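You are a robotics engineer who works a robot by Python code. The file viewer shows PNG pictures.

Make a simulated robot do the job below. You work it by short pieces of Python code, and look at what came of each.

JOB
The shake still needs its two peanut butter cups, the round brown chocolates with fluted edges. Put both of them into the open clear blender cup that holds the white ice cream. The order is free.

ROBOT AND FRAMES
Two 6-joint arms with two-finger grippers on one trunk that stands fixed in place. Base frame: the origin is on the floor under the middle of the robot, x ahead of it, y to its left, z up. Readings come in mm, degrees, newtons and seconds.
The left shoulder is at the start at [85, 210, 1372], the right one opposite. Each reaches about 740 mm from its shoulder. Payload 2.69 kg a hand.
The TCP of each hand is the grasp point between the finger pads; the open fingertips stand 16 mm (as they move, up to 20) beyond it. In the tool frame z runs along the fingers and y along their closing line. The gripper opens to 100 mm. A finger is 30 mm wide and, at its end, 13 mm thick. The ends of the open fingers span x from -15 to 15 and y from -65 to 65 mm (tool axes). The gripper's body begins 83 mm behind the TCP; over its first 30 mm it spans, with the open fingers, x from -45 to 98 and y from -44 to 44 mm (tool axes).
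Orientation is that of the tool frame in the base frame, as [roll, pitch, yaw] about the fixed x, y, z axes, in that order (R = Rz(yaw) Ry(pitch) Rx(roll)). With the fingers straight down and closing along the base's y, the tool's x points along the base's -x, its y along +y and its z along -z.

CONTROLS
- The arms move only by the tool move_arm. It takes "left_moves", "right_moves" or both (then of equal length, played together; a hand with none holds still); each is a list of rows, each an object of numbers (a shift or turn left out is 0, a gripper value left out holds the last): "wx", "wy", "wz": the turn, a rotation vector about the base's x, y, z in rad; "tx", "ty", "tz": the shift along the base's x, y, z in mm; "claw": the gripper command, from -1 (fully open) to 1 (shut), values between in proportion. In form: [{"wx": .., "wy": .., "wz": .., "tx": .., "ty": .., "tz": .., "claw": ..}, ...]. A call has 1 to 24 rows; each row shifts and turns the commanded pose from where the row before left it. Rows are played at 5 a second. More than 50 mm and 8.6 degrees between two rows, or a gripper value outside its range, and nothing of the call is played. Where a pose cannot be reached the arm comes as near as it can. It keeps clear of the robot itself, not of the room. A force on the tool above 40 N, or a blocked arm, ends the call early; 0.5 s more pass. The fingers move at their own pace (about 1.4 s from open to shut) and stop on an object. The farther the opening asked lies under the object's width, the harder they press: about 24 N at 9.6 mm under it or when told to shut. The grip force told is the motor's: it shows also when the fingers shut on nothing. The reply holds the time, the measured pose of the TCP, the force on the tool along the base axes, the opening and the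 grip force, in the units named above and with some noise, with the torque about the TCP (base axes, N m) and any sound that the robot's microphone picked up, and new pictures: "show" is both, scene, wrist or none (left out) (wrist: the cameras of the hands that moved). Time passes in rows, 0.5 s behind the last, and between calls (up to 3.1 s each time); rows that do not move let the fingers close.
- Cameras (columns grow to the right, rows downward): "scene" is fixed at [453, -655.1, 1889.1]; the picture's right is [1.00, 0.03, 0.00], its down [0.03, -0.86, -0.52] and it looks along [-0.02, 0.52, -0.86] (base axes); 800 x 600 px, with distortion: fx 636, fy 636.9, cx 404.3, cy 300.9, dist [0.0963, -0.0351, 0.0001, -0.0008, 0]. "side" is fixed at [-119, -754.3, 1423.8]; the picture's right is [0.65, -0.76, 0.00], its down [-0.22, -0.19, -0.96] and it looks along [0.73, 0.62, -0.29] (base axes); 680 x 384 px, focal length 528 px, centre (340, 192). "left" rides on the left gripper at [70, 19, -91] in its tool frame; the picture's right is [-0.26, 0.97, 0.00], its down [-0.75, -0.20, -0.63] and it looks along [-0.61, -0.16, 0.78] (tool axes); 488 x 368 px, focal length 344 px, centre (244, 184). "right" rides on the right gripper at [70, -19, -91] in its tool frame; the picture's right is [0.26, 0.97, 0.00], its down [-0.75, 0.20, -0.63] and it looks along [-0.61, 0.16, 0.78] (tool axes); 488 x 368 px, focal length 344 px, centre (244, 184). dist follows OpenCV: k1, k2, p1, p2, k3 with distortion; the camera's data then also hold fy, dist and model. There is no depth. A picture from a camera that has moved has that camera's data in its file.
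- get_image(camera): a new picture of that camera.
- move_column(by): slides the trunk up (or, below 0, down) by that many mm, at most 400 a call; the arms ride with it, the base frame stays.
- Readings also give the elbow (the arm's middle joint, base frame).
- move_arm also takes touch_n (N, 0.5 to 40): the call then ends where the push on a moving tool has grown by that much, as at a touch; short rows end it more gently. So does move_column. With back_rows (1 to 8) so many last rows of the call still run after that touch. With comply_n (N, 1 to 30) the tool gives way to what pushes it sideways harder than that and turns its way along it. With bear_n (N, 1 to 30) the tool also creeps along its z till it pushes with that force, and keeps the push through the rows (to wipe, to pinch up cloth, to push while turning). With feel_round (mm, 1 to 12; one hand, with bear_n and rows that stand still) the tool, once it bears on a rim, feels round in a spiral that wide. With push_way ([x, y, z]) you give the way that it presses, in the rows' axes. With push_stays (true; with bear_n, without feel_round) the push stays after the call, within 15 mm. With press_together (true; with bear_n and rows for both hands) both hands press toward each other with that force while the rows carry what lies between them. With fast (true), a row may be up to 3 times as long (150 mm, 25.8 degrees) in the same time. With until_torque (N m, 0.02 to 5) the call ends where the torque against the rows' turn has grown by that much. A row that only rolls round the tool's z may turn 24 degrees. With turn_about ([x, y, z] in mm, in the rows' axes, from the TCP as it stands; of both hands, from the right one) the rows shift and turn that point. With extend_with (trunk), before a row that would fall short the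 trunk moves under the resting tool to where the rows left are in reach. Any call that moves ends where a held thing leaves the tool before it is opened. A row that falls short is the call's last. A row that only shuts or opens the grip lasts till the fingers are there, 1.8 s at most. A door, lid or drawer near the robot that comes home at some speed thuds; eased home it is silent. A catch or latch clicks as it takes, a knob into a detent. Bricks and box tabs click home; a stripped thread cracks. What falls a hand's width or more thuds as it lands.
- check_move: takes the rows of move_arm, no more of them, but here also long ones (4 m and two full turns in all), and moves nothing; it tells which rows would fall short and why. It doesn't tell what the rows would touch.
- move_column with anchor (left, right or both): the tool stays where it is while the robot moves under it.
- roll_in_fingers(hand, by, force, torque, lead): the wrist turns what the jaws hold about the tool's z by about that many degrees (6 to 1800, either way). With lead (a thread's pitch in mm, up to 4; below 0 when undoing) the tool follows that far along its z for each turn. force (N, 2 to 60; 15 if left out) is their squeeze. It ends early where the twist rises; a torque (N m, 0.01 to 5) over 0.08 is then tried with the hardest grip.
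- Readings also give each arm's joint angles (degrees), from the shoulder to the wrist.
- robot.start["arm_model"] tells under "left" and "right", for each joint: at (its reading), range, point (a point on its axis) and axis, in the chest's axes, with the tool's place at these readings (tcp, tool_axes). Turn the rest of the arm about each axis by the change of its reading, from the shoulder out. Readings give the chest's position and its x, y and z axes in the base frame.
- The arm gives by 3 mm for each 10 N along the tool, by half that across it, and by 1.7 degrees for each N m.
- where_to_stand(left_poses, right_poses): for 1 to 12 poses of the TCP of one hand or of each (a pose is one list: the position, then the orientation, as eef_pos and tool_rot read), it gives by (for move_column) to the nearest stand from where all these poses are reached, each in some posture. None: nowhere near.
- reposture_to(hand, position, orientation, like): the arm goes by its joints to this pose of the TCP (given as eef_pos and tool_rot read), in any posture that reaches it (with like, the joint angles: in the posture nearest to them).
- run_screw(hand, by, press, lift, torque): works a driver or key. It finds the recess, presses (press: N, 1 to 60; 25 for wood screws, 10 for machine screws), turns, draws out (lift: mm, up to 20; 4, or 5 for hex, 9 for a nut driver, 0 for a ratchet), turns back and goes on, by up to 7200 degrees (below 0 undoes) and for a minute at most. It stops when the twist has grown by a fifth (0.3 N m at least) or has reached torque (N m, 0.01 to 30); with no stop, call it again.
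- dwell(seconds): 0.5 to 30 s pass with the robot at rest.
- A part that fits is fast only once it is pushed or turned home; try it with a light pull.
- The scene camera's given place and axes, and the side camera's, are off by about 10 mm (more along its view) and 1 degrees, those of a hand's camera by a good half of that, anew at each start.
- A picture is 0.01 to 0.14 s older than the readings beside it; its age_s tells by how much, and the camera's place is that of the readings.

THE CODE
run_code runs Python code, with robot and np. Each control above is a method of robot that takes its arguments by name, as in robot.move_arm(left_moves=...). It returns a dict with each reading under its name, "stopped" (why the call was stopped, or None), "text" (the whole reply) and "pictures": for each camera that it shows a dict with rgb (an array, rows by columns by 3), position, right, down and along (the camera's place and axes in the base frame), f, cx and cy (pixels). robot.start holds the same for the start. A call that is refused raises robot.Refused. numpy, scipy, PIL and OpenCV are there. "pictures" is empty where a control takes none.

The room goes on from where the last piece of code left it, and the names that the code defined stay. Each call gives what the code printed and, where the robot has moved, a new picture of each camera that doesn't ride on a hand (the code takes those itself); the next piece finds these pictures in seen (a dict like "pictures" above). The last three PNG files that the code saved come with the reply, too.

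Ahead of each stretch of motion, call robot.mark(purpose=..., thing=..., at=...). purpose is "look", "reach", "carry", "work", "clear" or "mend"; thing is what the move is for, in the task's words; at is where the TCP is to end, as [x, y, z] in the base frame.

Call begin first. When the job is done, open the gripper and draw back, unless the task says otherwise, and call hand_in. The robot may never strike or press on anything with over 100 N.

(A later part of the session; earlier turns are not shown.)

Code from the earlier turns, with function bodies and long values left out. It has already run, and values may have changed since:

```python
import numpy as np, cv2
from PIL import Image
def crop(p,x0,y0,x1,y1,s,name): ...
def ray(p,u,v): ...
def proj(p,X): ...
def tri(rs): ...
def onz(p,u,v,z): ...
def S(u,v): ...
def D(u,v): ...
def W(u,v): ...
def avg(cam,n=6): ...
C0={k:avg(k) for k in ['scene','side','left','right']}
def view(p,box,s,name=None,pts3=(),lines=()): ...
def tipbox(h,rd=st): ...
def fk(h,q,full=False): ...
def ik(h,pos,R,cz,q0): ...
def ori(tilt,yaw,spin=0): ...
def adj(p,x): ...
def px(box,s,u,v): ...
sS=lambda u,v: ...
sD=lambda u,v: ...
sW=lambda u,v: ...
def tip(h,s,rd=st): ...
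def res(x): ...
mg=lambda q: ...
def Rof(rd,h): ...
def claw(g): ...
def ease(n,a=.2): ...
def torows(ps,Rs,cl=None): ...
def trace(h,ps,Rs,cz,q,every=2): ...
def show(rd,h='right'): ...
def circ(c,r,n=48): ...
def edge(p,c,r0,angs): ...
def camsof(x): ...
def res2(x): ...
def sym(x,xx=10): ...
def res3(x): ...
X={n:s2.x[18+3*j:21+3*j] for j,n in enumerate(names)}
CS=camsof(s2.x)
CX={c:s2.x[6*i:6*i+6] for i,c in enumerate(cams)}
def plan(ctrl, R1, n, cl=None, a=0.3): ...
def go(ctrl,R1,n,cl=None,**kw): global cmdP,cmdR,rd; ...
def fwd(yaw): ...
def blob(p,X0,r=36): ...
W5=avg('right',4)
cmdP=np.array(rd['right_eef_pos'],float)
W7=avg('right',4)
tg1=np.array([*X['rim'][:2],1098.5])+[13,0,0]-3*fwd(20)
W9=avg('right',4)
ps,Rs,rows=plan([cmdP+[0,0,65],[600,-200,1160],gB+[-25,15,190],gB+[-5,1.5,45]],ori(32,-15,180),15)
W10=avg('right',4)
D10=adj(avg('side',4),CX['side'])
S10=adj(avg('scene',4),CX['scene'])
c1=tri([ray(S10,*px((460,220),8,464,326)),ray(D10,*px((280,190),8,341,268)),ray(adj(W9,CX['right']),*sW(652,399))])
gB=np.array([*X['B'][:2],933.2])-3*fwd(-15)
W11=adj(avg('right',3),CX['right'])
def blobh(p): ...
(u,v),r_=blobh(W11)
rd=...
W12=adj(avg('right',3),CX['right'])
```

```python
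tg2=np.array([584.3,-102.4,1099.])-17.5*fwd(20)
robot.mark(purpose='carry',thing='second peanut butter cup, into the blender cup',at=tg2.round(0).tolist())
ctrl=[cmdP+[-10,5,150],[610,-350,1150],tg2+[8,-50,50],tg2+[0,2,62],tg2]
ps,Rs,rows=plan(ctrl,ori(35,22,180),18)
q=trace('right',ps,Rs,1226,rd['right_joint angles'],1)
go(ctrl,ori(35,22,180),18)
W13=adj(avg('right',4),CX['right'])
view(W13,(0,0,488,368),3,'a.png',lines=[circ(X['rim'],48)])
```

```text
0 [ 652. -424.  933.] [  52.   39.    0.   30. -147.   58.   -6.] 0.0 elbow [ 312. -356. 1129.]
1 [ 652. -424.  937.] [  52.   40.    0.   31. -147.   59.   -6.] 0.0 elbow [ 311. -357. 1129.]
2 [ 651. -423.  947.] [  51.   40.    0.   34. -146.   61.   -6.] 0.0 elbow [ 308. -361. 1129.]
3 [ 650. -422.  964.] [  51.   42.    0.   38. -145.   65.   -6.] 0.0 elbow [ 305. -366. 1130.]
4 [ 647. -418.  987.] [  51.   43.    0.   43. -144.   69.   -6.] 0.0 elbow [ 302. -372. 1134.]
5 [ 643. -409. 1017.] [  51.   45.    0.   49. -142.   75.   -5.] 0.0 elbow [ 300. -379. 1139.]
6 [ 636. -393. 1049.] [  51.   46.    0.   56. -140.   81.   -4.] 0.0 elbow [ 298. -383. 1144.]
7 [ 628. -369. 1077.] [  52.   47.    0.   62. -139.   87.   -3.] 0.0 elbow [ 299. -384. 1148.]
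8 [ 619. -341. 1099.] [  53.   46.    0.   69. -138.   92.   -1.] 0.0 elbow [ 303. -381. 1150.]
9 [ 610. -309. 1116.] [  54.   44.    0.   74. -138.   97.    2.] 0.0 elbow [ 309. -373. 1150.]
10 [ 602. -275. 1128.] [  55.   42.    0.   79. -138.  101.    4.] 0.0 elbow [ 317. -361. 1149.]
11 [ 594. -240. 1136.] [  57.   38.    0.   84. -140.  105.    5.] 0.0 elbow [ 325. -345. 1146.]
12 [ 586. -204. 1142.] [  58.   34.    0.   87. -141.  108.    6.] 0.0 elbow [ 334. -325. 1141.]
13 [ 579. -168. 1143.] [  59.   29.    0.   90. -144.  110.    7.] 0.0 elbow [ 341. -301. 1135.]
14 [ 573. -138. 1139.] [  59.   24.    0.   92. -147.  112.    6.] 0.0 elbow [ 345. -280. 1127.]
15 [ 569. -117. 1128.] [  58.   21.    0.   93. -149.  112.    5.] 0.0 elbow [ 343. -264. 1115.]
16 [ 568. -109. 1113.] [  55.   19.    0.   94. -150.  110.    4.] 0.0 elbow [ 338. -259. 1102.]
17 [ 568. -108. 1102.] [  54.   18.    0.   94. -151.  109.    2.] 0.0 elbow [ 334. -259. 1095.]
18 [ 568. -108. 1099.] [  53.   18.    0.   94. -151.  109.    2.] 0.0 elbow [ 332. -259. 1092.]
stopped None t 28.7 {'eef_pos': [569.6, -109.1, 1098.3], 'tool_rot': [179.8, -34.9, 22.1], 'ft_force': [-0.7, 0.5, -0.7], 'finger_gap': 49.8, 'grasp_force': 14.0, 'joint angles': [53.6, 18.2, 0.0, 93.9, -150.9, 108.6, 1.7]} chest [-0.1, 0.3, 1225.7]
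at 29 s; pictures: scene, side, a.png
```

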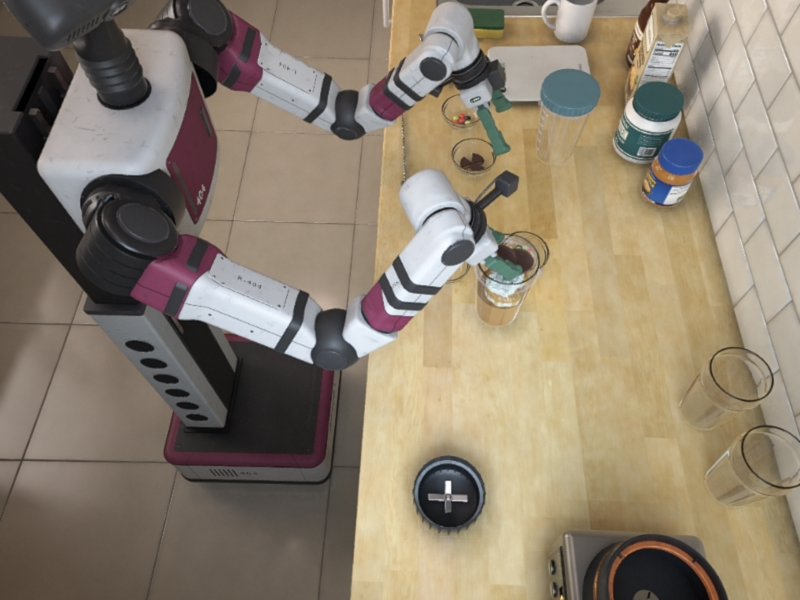

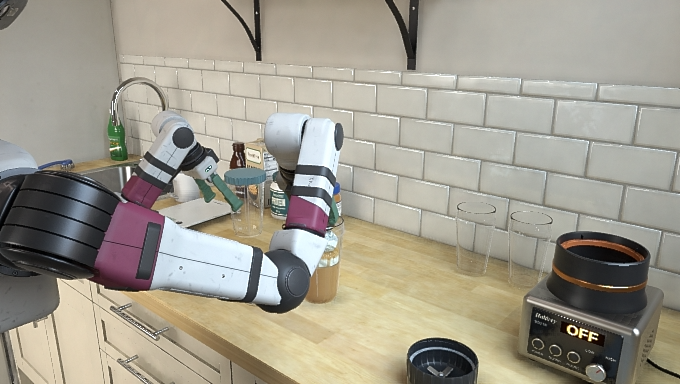

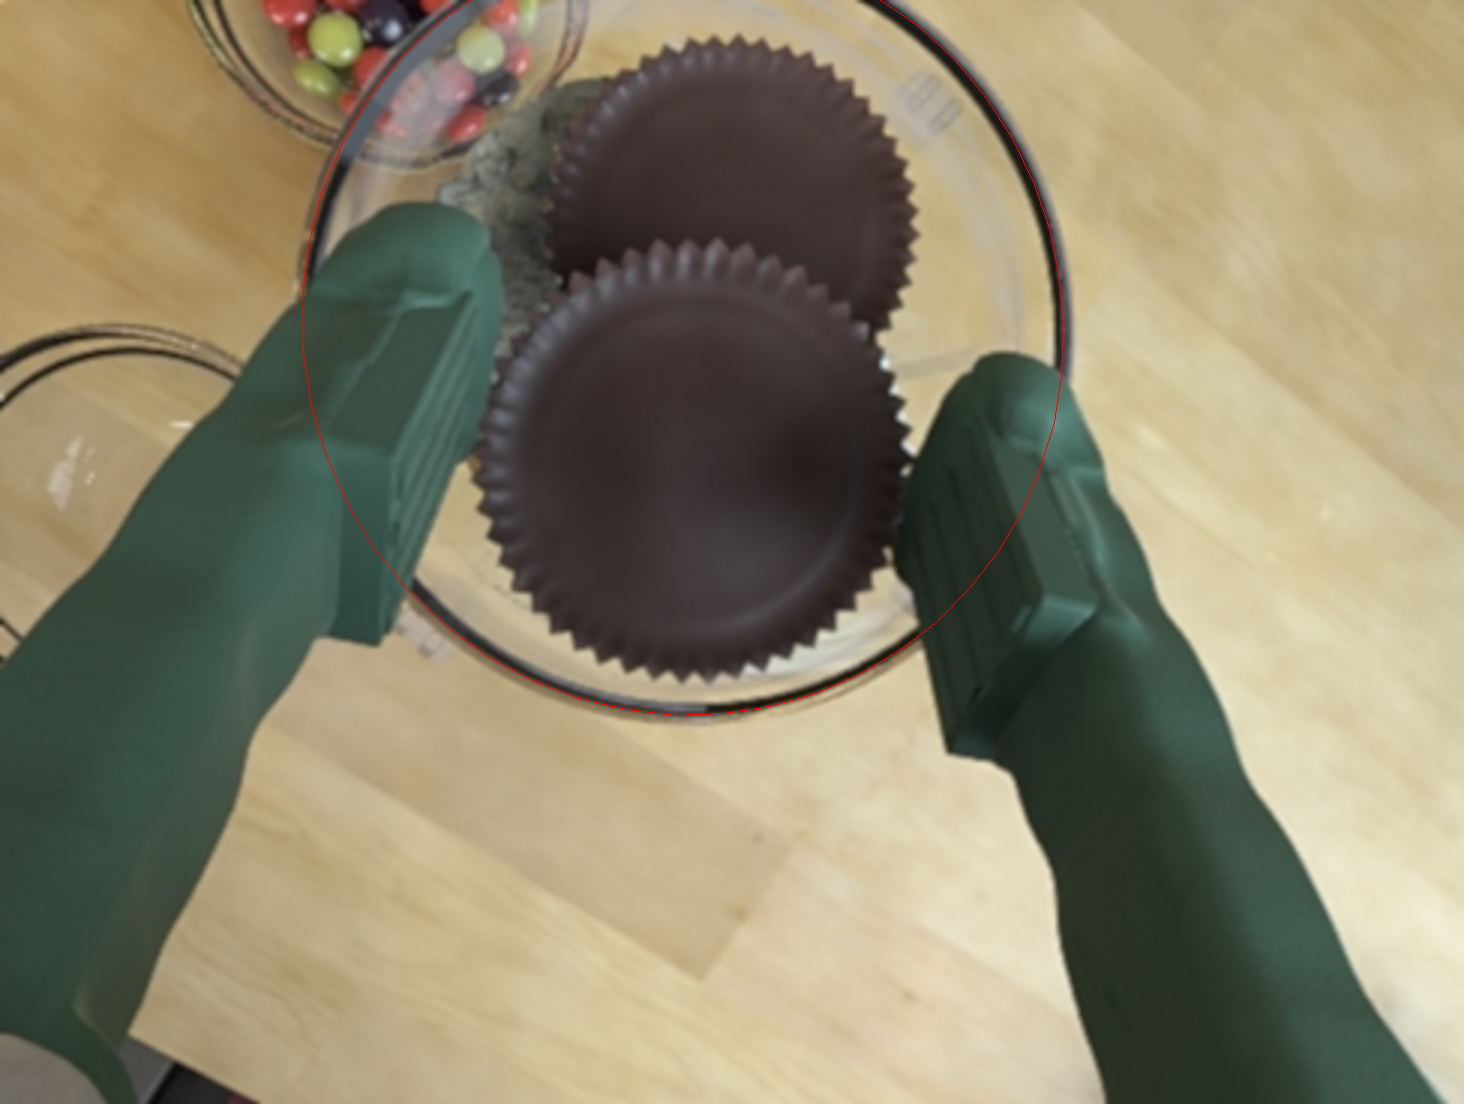

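```python
robot.mark(purpose='clear',thing='second peanut butter cup',at=tg2.round(0).tolist())
rd=robot.move_arm(right_moves=[dict(claw=claw(56))]);show(rd);print(rd['text'][-300:])
W14=adj(avg('right',4),CX['right'])
view(W14,(0,0,488,368),3,'a.png',lines=[circ(X['rim'],48)])
ctrl=[cmdP+[0,0,55],[575,-190,1160],[530,-300,1140]]
ps,Rs,rows=plan(ctrl,ori(35,15,180),9)
q=trace('right',ps,Rs,1226,rd['right_joint angles'],1)
```

```text
stopped None t 29.4 {'eef_pos': [570.7, -108.5, 1100.3], 'tool_rot': [179.9, -34.9, 22.1], 'ft_force': [-0.3, 0.5, 0.3], 'finger_gap': 56.7, 'grasp_force': 0.1, 'joint angles': [53.8, 18.3, 0.0, 93.7, -150.8, 108.7, 1.7]} chest [-0.1, 0.3, 1225.7]
: [53.8, 18.3, 0.0, 93.7, -150.8, 108.7, 1.7]
right_elbow: [332.6, -260.2, 1095.9]
right joints allow a turn about the tool's z of: [170.0, -170.0]
trunk travel left (down, up): [-783.0, 157.0]
chest position: [-0.1, 0.3, 1225.7]
chest axes: [[1.0, 0.0, -0.0002], [0.0, 1.0, 0.0], [0.0002, 0.0, 1.0]]
0 [ 568. -108. 1099.] [  53.   18.    0.   94. -151.  109.    2.] 0.0 elbow [ 332. -259. 1092.]
1 [ 568. -109. 1106.] [  54.   19.    0.   94. -150.  109.    2.] 0.0 elbow [ 335. -259. 1097.]
2 [ 568. -116. 1124.] [  57.   21.    0.   93. -148.  111.    4.] 0.0 elbow [ 341. -266. 1111.]
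3 [ 568. -142. 1142.] [  58.   26.    0.   93. -143.  112.    5.] 0.0 elbow [ 343. -289. 1128.]
4 [ 564. -176. 1149.] [  58.   32.    0.   93. -138.  111.    5.] 0.0 elbow [ 335. -319. 1137.]
5 [ 558. -211. 1150.] [  55.   39.    0.   93. -132.  109.    6.] 0.0 elbow [ 321. -349. 1142.]
6 [ 549. -245. 1148.] [  52.   45.    0.   93. -127.  106.    5.] 0.0 elbow [ 303. -379. 1146.]
7 [ 539. -276. 1144.] [  49.   51.    0.   94. -122.  103.    5.] 0.0 elbow [ 281. -405. 1150.]
8 [ 532. -294. 1141.] [  46.   55.    0.   94. -119.  100.    5.] 0.0 elbow [ 266. -420. 1153.]
9 [ 530. -300. 1140.] [  45.   56.    0.   94. -118.   99.    4.] 0.0 elbow [ 261. -425. 1154.]
at 29 s; pictures: scene, side, a.png
```

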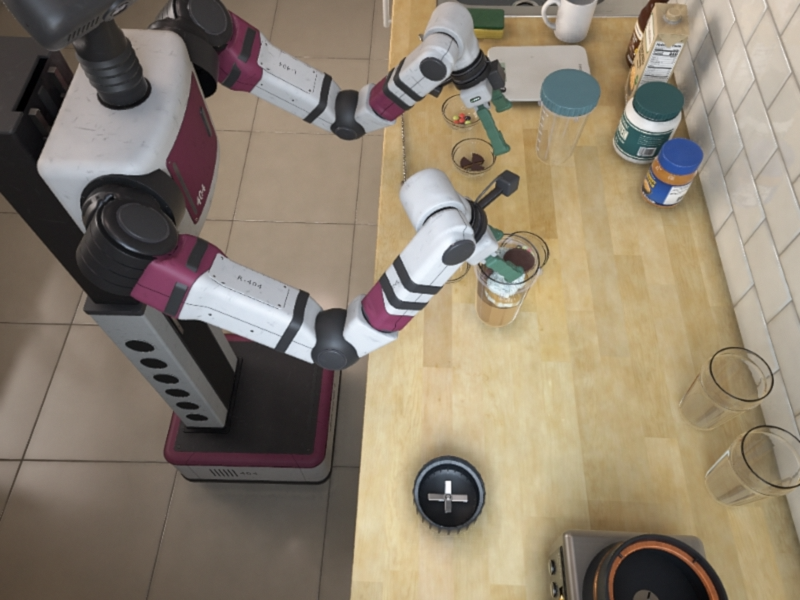

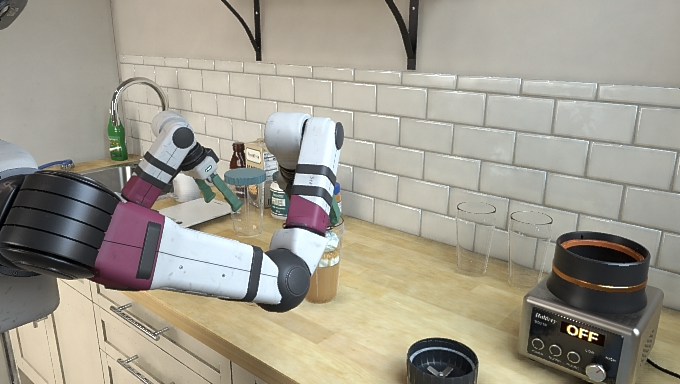

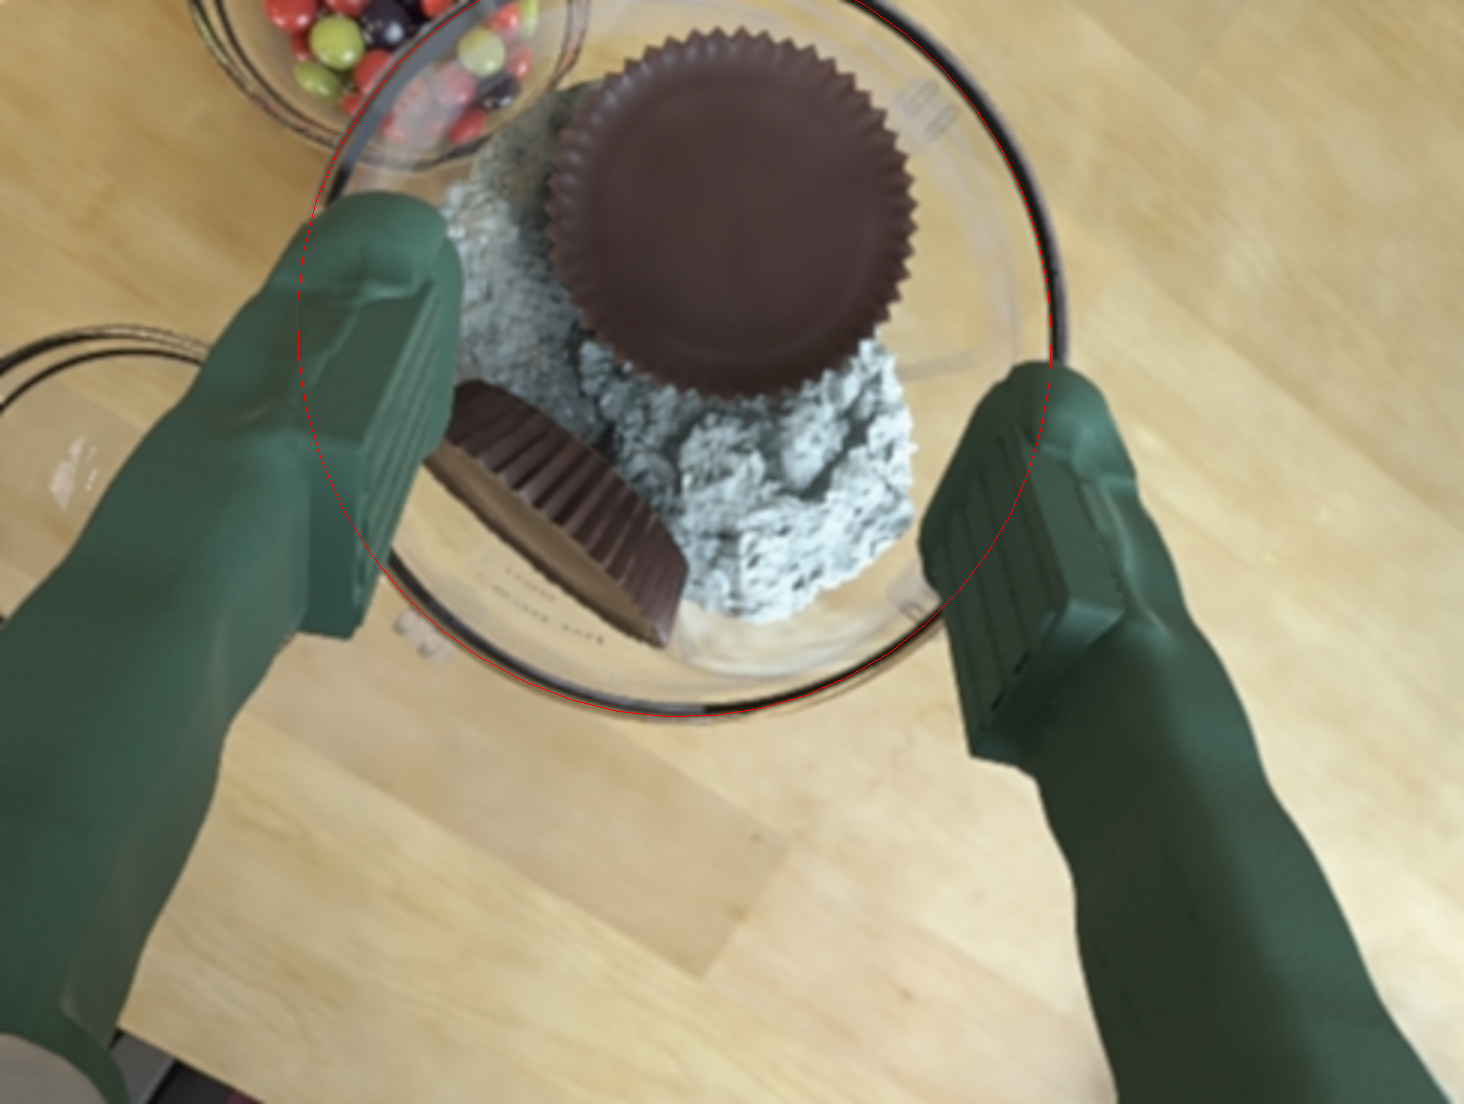

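```python
robot.mark(purpose='clear',thing='blender cup',at=[530,-300,1140])
go(ctrl,ori(35,15,180),9,{2:-1})
Df=adj(avg('side',4),CX['side']);Sf=adj(avg('scene',4),CX['scene'])
view(Df,(280,190,360,315),8,'b.png',lines=[circ(X['rim'],48)])
view(Sf,(460,220,560,335),8,'c.png',lines=[circ(X['rim'],48)])
d=np.abs(Sf['rgb'].astype(int)-C0['scene']['rgb'].astype(int)).max(2)
Image.fromarray(np.clip(d*3,0,255).astype(np.uint8)).save('a.png')
```

```text
stopped None t 31.6 {'eef_pos': [530.8, -299.5, 1139.2], 'tool_rot': [179.7, -35.1, 15.4], 'ft_force': [0.3, 0.0, 0.4], 'finger_gap': 100.0, 'grasp_force': 0.3, 'joint angles': [45.6, 56.2, 0.0, 93.4, -117.8, 99.6, 4.0]} chest [-0.1, 0.3, 1225.7]
at 32 s; pictures: scene, side, b.png, c.png, a.png
```

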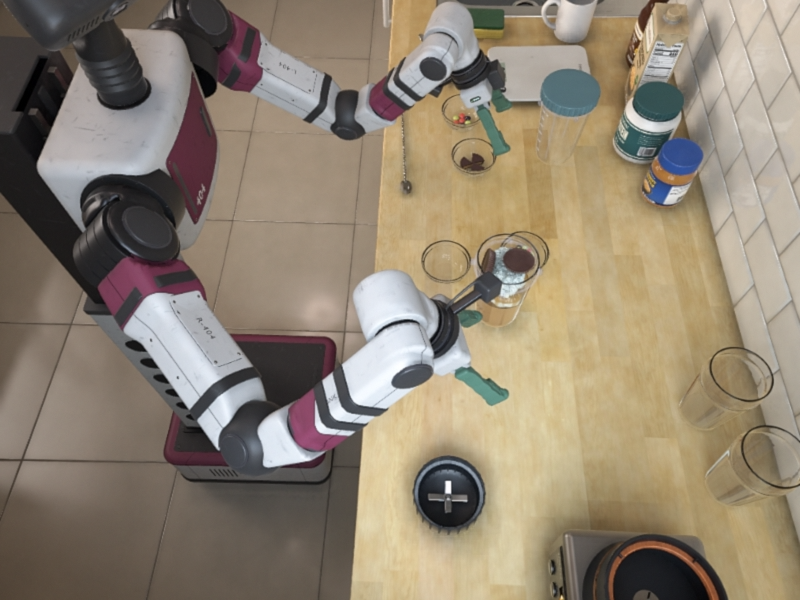

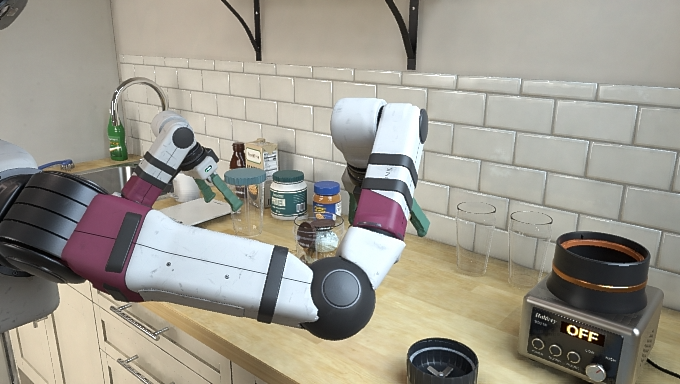

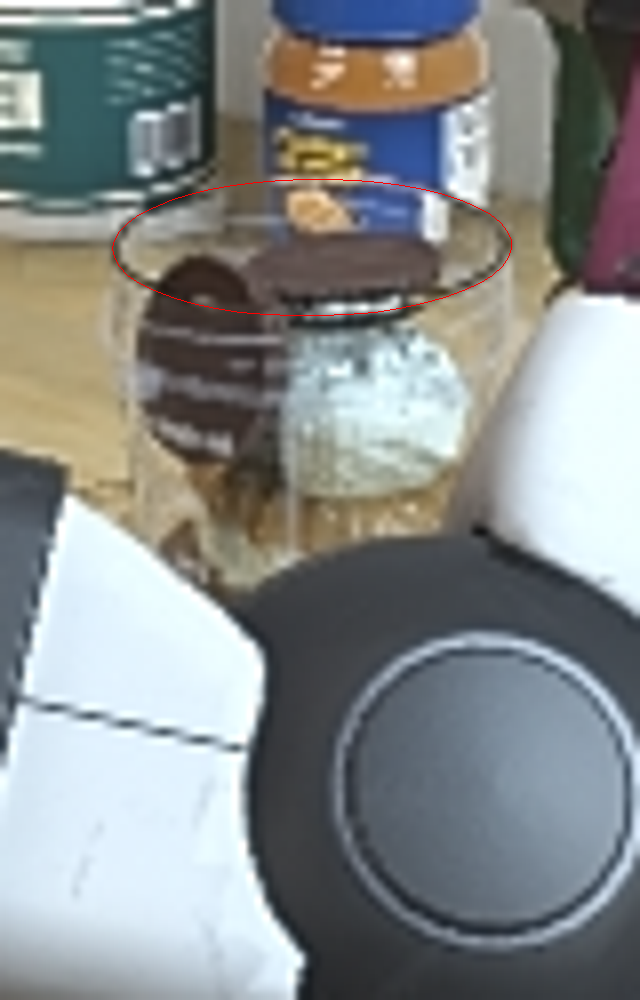

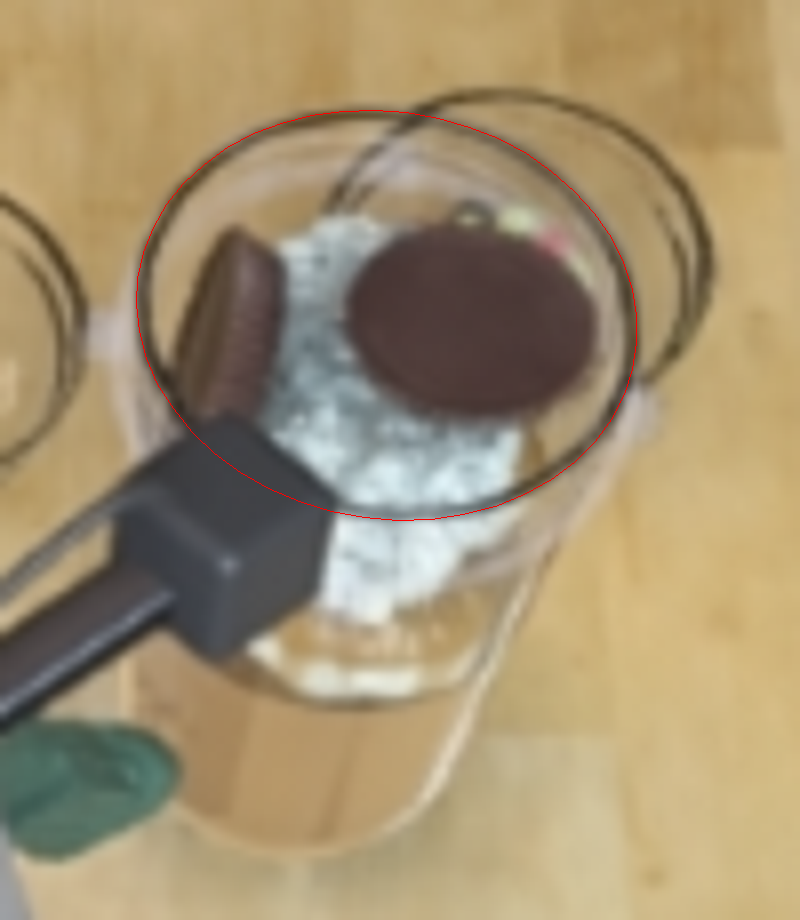

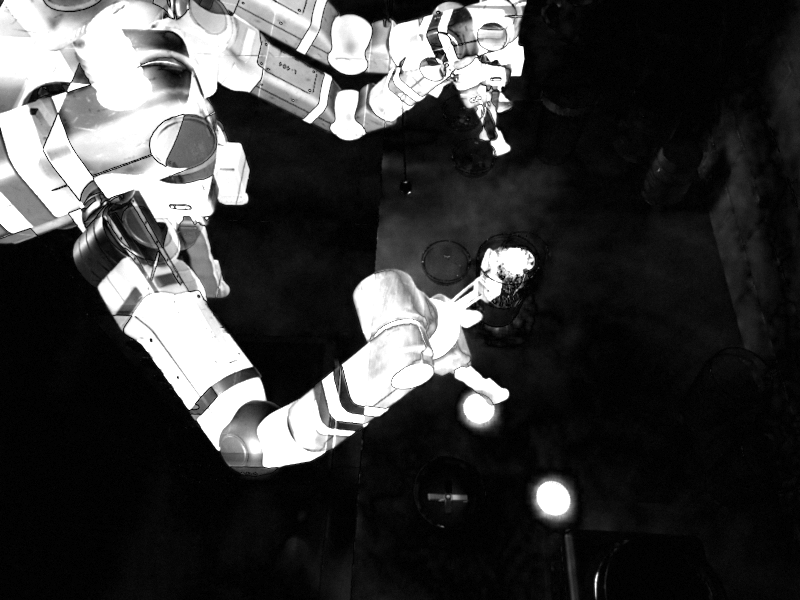

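Request:
hand_in()

```text
Handed in.
```

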